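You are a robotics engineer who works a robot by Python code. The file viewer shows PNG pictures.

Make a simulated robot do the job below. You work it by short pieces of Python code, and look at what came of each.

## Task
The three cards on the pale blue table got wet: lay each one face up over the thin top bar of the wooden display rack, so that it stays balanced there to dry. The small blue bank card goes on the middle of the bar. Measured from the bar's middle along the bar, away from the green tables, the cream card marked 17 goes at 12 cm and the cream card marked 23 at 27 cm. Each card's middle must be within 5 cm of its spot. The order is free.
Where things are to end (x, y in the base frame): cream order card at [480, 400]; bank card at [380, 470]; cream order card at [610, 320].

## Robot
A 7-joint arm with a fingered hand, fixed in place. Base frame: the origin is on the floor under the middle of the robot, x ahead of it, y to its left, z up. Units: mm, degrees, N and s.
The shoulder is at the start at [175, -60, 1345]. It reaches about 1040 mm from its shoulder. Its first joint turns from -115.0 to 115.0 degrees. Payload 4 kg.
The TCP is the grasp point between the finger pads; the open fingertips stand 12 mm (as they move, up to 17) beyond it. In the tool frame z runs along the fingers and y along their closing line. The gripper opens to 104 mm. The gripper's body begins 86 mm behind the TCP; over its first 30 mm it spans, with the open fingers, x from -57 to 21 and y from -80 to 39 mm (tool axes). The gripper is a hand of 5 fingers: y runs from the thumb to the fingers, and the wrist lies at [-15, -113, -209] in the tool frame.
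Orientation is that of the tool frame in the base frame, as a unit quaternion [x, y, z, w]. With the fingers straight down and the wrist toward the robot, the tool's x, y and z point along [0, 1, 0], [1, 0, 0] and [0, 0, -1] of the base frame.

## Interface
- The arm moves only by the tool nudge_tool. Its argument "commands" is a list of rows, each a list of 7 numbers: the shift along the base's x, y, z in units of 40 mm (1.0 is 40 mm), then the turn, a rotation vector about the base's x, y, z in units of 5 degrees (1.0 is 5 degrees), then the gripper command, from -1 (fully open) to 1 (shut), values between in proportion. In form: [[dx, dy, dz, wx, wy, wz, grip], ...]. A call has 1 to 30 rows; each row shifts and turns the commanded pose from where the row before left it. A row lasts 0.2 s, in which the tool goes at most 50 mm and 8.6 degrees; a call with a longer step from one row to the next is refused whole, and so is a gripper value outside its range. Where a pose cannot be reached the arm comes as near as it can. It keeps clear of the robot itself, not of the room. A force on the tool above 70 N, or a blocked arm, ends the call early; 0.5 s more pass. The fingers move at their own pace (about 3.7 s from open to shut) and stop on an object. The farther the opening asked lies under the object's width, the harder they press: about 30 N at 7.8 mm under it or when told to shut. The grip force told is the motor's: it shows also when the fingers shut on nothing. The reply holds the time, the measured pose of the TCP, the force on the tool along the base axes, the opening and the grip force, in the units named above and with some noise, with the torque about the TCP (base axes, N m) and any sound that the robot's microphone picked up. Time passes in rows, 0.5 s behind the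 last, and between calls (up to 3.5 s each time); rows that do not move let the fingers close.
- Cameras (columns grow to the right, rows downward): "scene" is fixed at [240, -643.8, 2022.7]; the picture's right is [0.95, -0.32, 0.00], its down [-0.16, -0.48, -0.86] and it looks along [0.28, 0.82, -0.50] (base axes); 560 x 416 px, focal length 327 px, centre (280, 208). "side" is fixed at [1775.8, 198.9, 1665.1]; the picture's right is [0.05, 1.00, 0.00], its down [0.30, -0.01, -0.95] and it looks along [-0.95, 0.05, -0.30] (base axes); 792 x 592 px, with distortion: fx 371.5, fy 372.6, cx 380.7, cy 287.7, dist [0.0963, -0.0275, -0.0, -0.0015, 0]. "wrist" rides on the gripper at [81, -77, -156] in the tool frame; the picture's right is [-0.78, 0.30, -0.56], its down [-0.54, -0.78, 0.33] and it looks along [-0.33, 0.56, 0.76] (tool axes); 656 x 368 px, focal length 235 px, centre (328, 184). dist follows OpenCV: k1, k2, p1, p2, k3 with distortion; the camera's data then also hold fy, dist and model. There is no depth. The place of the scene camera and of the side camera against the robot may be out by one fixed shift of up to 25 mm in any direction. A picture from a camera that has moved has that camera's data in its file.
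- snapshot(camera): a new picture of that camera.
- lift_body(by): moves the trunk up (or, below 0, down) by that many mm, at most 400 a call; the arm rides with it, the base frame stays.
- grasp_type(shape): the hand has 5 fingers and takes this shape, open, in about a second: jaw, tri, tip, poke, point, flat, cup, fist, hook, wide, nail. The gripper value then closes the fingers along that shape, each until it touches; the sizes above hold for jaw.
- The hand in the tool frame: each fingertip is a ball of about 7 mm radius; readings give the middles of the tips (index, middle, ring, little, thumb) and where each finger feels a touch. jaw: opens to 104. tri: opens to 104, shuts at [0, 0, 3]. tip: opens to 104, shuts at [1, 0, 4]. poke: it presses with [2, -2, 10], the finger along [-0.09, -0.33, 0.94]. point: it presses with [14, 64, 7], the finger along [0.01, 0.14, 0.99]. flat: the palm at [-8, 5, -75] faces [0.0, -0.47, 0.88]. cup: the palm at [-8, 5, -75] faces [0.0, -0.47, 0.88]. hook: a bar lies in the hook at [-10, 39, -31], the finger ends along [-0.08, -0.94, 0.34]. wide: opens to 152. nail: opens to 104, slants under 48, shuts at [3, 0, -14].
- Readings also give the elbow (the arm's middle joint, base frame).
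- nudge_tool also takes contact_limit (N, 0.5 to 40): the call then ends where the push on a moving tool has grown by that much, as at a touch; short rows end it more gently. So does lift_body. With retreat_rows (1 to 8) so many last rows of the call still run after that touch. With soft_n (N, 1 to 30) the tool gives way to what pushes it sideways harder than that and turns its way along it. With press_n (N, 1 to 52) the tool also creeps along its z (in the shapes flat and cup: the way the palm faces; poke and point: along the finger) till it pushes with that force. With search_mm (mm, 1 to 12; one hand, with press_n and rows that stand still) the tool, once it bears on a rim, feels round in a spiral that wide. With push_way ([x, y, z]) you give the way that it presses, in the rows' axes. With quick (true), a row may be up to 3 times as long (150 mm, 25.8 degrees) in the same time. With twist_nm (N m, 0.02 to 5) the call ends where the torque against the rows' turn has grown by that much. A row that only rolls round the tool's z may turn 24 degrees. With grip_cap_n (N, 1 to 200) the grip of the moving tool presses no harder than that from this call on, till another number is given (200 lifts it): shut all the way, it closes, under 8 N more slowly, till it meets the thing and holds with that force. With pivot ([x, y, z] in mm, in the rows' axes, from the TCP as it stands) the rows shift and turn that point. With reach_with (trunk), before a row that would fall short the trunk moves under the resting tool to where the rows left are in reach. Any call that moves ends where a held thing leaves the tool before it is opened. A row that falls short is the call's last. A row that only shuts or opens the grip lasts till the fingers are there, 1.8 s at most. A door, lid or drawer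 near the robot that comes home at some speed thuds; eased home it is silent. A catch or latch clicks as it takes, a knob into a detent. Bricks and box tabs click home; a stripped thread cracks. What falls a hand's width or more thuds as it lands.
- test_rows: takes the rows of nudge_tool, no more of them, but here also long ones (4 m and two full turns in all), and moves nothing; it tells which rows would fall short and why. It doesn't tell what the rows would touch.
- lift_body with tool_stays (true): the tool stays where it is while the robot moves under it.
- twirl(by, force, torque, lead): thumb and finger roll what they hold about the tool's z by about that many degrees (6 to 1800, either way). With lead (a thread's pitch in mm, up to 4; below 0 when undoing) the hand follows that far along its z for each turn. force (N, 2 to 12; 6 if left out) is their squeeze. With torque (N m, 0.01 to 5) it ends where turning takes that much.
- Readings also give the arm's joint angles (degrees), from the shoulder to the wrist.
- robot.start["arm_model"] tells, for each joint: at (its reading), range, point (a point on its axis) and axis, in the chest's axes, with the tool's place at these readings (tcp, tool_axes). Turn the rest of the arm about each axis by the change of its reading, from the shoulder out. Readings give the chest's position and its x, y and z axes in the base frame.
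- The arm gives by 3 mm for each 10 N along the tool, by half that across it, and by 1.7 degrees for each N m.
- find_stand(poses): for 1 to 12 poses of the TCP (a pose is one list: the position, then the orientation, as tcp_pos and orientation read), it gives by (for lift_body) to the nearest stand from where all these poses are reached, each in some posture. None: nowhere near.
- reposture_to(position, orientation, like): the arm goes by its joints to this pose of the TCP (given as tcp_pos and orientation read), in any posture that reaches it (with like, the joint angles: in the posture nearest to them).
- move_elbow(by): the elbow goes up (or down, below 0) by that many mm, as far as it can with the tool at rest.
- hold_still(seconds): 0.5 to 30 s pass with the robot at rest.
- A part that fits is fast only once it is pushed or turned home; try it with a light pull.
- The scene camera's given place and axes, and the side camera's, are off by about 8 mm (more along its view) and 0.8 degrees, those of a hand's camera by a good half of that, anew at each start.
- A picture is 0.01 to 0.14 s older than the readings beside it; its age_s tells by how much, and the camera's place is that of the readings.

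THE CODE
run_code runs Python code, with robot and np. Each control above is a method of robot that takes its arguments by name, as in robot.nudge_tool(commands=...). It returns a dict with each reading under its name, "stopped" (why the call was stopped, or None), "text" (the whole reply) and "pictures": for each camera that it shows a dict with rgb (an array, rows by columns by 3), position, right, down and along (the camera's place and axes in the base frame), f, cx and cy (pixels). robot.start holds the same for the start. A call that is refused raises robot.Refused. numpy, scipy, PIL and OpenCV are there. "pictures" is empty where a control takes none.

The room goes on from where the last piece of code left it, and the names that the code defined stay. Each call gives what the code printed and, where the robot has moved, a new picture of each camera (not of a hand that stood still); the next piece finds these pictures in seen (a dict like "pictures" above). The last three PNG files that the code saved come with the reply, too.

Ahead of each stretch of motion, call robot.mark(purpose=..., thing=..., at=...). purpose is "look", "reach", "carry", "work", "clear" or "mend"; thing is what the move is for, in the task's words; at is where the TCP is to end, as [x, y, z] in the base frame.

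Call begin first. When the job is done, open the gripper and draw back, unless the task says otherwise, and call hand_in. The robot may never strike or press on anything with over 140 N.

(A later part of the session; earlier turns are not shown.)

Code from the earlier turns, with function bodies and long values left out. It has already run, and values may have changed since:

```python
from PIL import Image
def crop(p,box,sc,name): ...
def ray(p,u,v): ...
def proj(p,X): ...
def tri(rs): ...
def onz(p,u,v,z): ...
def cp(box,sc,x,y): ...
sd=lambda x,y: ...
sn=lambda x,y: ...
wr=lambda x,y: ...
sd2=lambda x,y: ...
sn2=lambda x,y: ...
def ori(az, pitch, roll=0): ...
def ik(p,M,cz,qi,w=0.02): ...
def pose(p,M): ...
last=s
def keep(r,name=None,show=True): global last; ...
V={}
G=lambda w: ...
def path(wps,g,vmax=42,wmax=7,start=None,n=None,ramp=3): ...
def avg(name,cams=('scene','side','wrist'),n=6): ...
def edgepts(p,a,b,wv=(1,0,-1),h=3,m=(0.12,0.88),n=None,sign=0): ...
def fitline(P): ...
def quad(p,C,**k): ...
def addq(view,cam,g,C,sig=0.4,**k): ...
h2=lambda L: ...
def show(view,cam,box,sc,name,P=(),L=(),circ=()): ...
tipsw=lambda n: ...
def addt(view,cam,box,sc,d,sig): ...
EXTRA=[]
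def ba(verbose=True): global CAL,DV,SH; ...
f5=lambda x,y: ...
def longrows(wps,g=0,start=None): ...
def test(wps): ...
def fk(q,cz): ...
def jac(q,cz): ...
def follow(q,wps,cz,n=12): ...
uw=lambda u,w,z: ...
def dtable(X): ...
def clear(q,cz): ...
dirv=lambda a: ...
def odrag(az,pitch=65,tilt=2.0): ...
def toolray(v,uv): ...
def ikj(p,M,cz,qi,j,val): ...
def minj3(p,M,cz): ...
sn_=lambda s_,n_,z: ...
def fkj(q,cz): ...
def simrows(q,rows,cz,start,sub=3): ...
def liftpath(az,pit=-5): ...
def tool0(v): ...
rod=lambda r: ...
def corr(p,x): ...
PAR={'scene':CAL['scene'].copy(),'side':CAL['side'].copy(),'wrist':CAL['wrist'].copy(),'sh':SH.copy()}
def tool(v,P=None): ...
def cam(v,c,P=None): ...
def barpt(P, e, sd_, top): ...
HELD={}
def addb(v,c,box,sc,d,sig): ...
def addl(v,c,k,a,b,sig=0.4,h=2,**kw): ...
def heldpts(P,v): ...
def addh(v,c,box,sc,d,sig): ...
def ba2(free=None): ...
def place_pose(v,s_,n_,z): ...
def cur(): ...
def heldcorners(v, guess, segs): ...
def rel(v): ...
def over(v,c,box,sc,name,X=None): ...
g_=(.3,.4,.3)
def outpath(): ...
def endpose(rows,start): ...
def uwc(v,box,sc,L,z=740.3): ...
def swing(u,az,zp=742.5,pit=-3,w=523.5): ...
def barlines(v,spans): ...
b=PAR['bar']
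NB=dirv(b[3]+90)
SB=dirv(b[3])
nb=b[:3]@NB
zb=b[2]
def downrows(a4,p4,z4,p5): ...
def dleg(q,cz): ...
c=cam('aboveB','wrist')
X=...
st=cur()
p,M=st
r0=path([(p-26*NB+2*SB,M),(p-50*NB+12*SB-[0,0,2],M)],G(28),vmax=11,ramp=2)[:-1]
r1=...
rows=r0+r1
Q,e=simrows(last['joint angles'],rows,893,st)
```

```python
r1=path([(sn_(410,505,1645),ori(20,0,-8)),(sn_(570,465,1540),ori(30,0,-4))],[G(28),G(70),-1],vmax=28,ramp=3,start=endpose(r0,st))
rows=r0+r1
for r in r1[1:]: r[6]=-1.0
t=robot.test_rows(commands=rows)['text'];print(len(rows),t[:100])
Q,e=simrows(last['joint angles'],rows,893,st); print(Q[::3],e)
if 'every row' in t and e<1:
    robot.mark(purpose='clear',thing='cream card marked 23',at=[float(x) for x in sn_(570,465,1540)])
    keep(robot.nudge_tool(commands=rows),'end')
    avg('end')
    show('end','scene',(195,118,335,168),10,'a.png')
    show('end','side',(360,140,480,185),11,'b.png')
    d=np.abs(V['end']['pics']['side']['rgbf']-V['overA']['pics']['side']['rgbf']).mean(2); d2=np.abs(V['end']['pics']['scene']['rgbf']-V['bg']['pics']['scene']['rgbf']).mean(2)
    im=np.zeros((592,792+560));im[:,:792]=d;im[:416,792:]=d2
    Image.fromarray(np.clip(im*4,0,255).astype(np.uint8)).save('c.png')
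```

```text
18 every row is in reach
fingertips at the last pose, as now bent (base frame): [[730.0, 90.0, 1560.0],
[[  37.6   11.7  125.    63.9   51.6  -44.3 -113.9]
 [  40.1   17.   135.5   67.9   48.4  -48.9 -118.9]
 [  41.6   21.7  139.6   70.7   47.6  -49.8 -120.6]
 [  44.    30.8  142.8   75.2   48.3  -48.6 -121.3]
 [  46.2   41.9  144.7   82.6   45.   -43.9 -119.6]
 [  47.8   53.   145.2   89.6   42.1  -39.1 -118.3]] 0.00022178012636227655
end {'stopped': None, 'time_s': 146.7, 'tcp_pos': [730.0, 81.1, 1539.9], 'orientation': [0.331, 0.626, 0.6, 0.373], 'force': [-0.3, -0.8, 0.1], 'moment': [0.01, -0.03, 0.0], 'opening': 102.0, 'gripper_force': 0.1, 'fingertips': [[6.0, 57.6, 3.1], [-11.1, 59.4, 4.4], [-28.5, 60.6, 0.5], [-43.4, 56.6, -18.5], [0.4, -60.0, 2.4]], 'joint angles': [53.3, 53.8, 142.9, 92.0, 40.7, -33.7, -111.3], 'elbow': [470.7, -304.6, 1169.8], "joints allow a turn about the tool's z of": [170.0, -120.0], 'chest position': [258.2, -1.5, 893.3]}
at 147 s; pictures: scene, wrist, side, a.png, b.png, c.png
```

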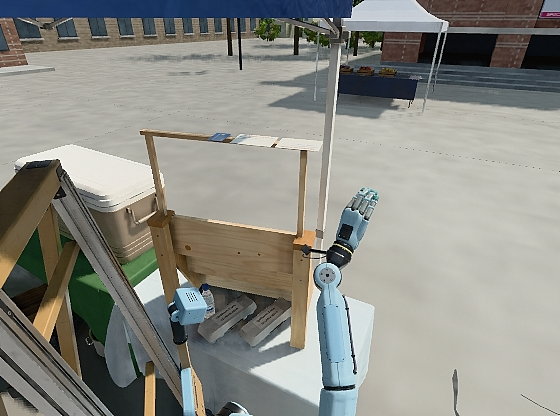

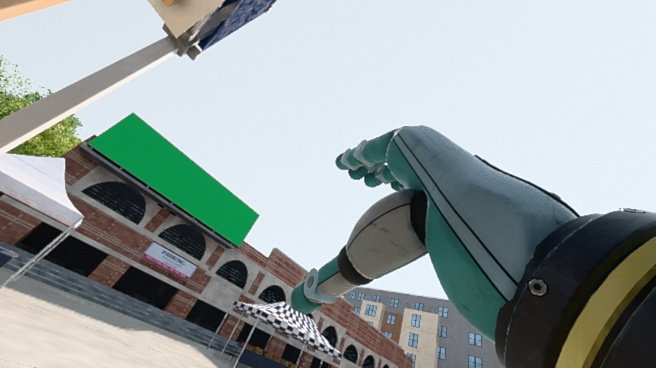

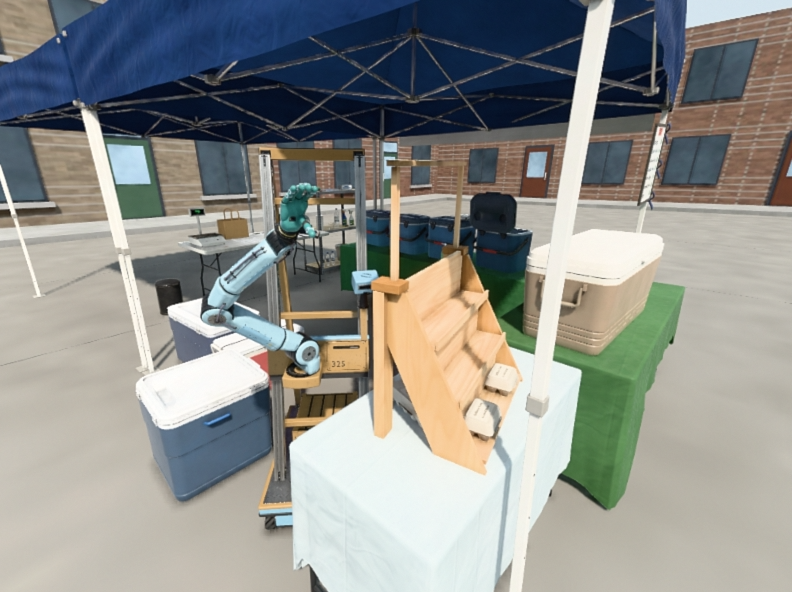

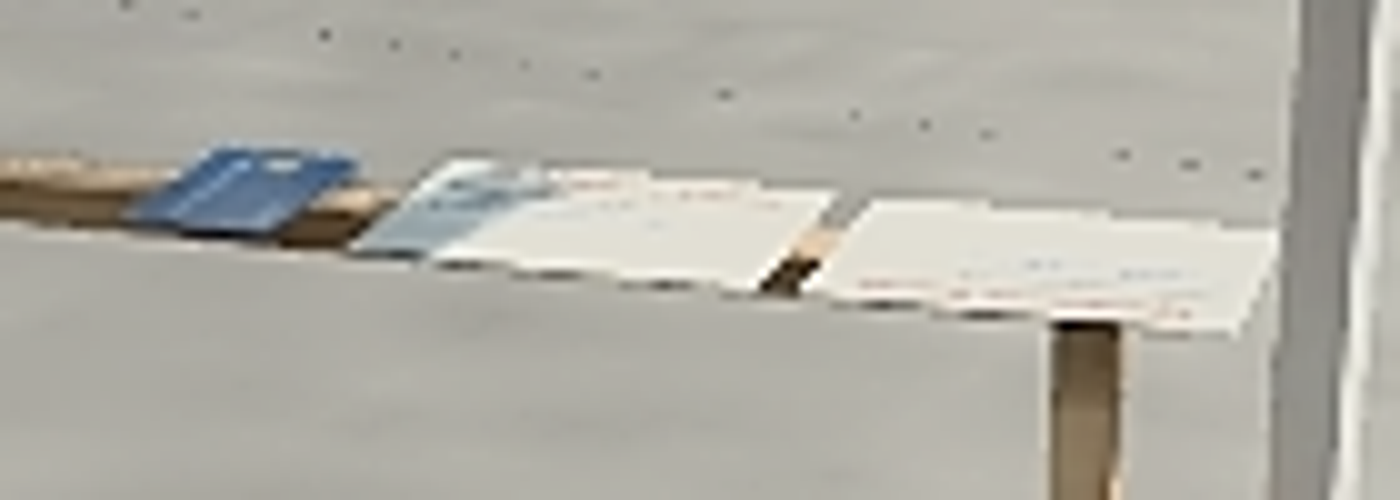

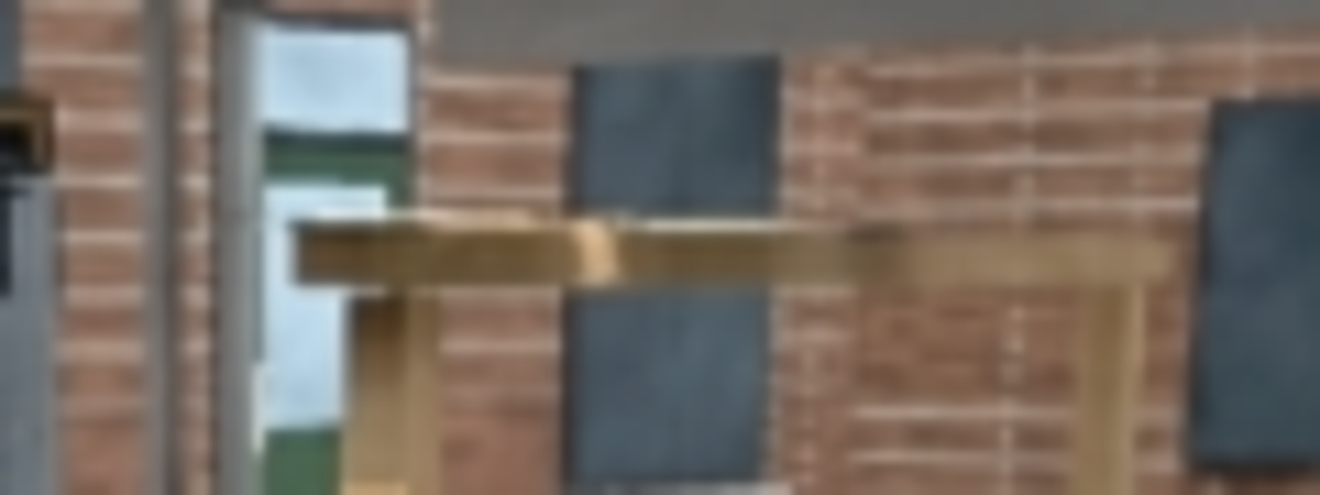

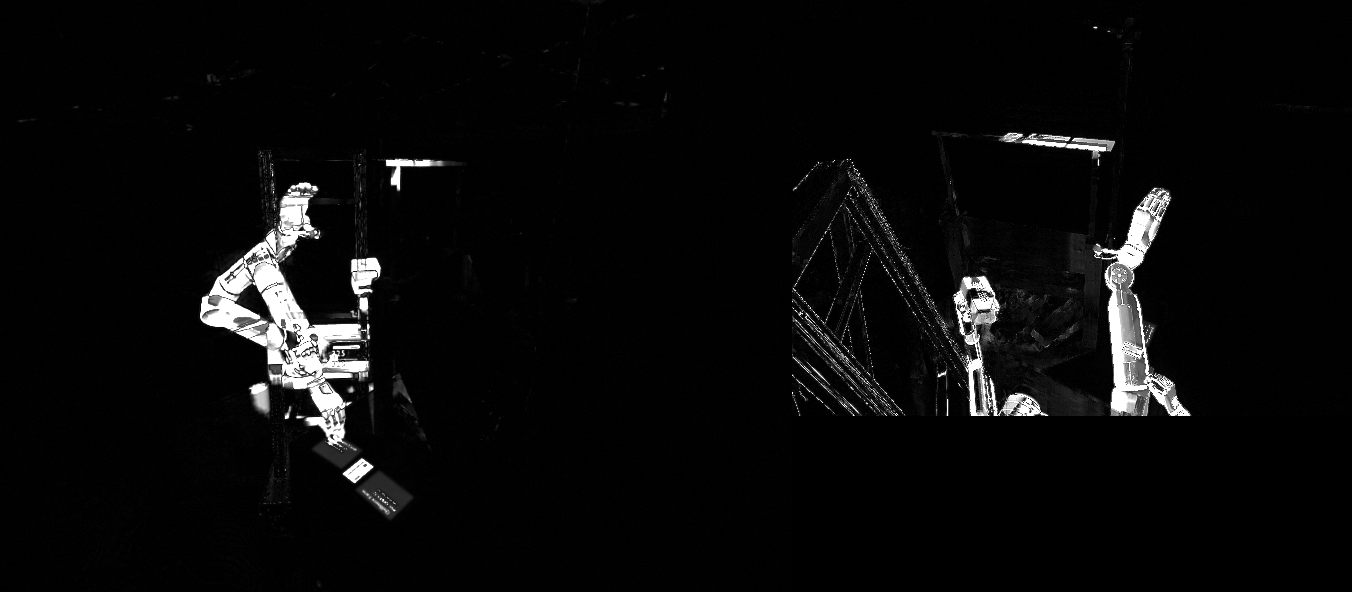

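```python
c=cam('end','scene')
for n,L,t in (('bank',[(222,147),(364,157),(270,232),(122,220)],(380,470)),('17',[(448,158),(838,191),(757,291),(345,251)],(480,400)),('23',[(870,196),(1284,230),(1235,336),(797,293)],(610,320))):
    X=np.mean([onz(c,*cp((195,118),10,*xy),zb+.4) for xy in L],0)
    print(n,X,'along',((X-b[:3])@SB).round(1),'across',((X-b[:3])@NB).round(1),'to spot',np.linalg.norm(X[:2]-t).round(1))
```

```text
bank [ 380.5  480.9 1672. ] along -13.0 across 4.3 to spot 10.9
17 [ 487.2  410.7 1672. ] along 114.7 across 3.1 to spot 12.9
23 [ 616.7  326.8 1672. ] along 269.0 across 2.8 to spot 9.6
at 147 s; pictures: none, as the robot has not moved
```

Request:
hand_in()

```text
Handed in.
```

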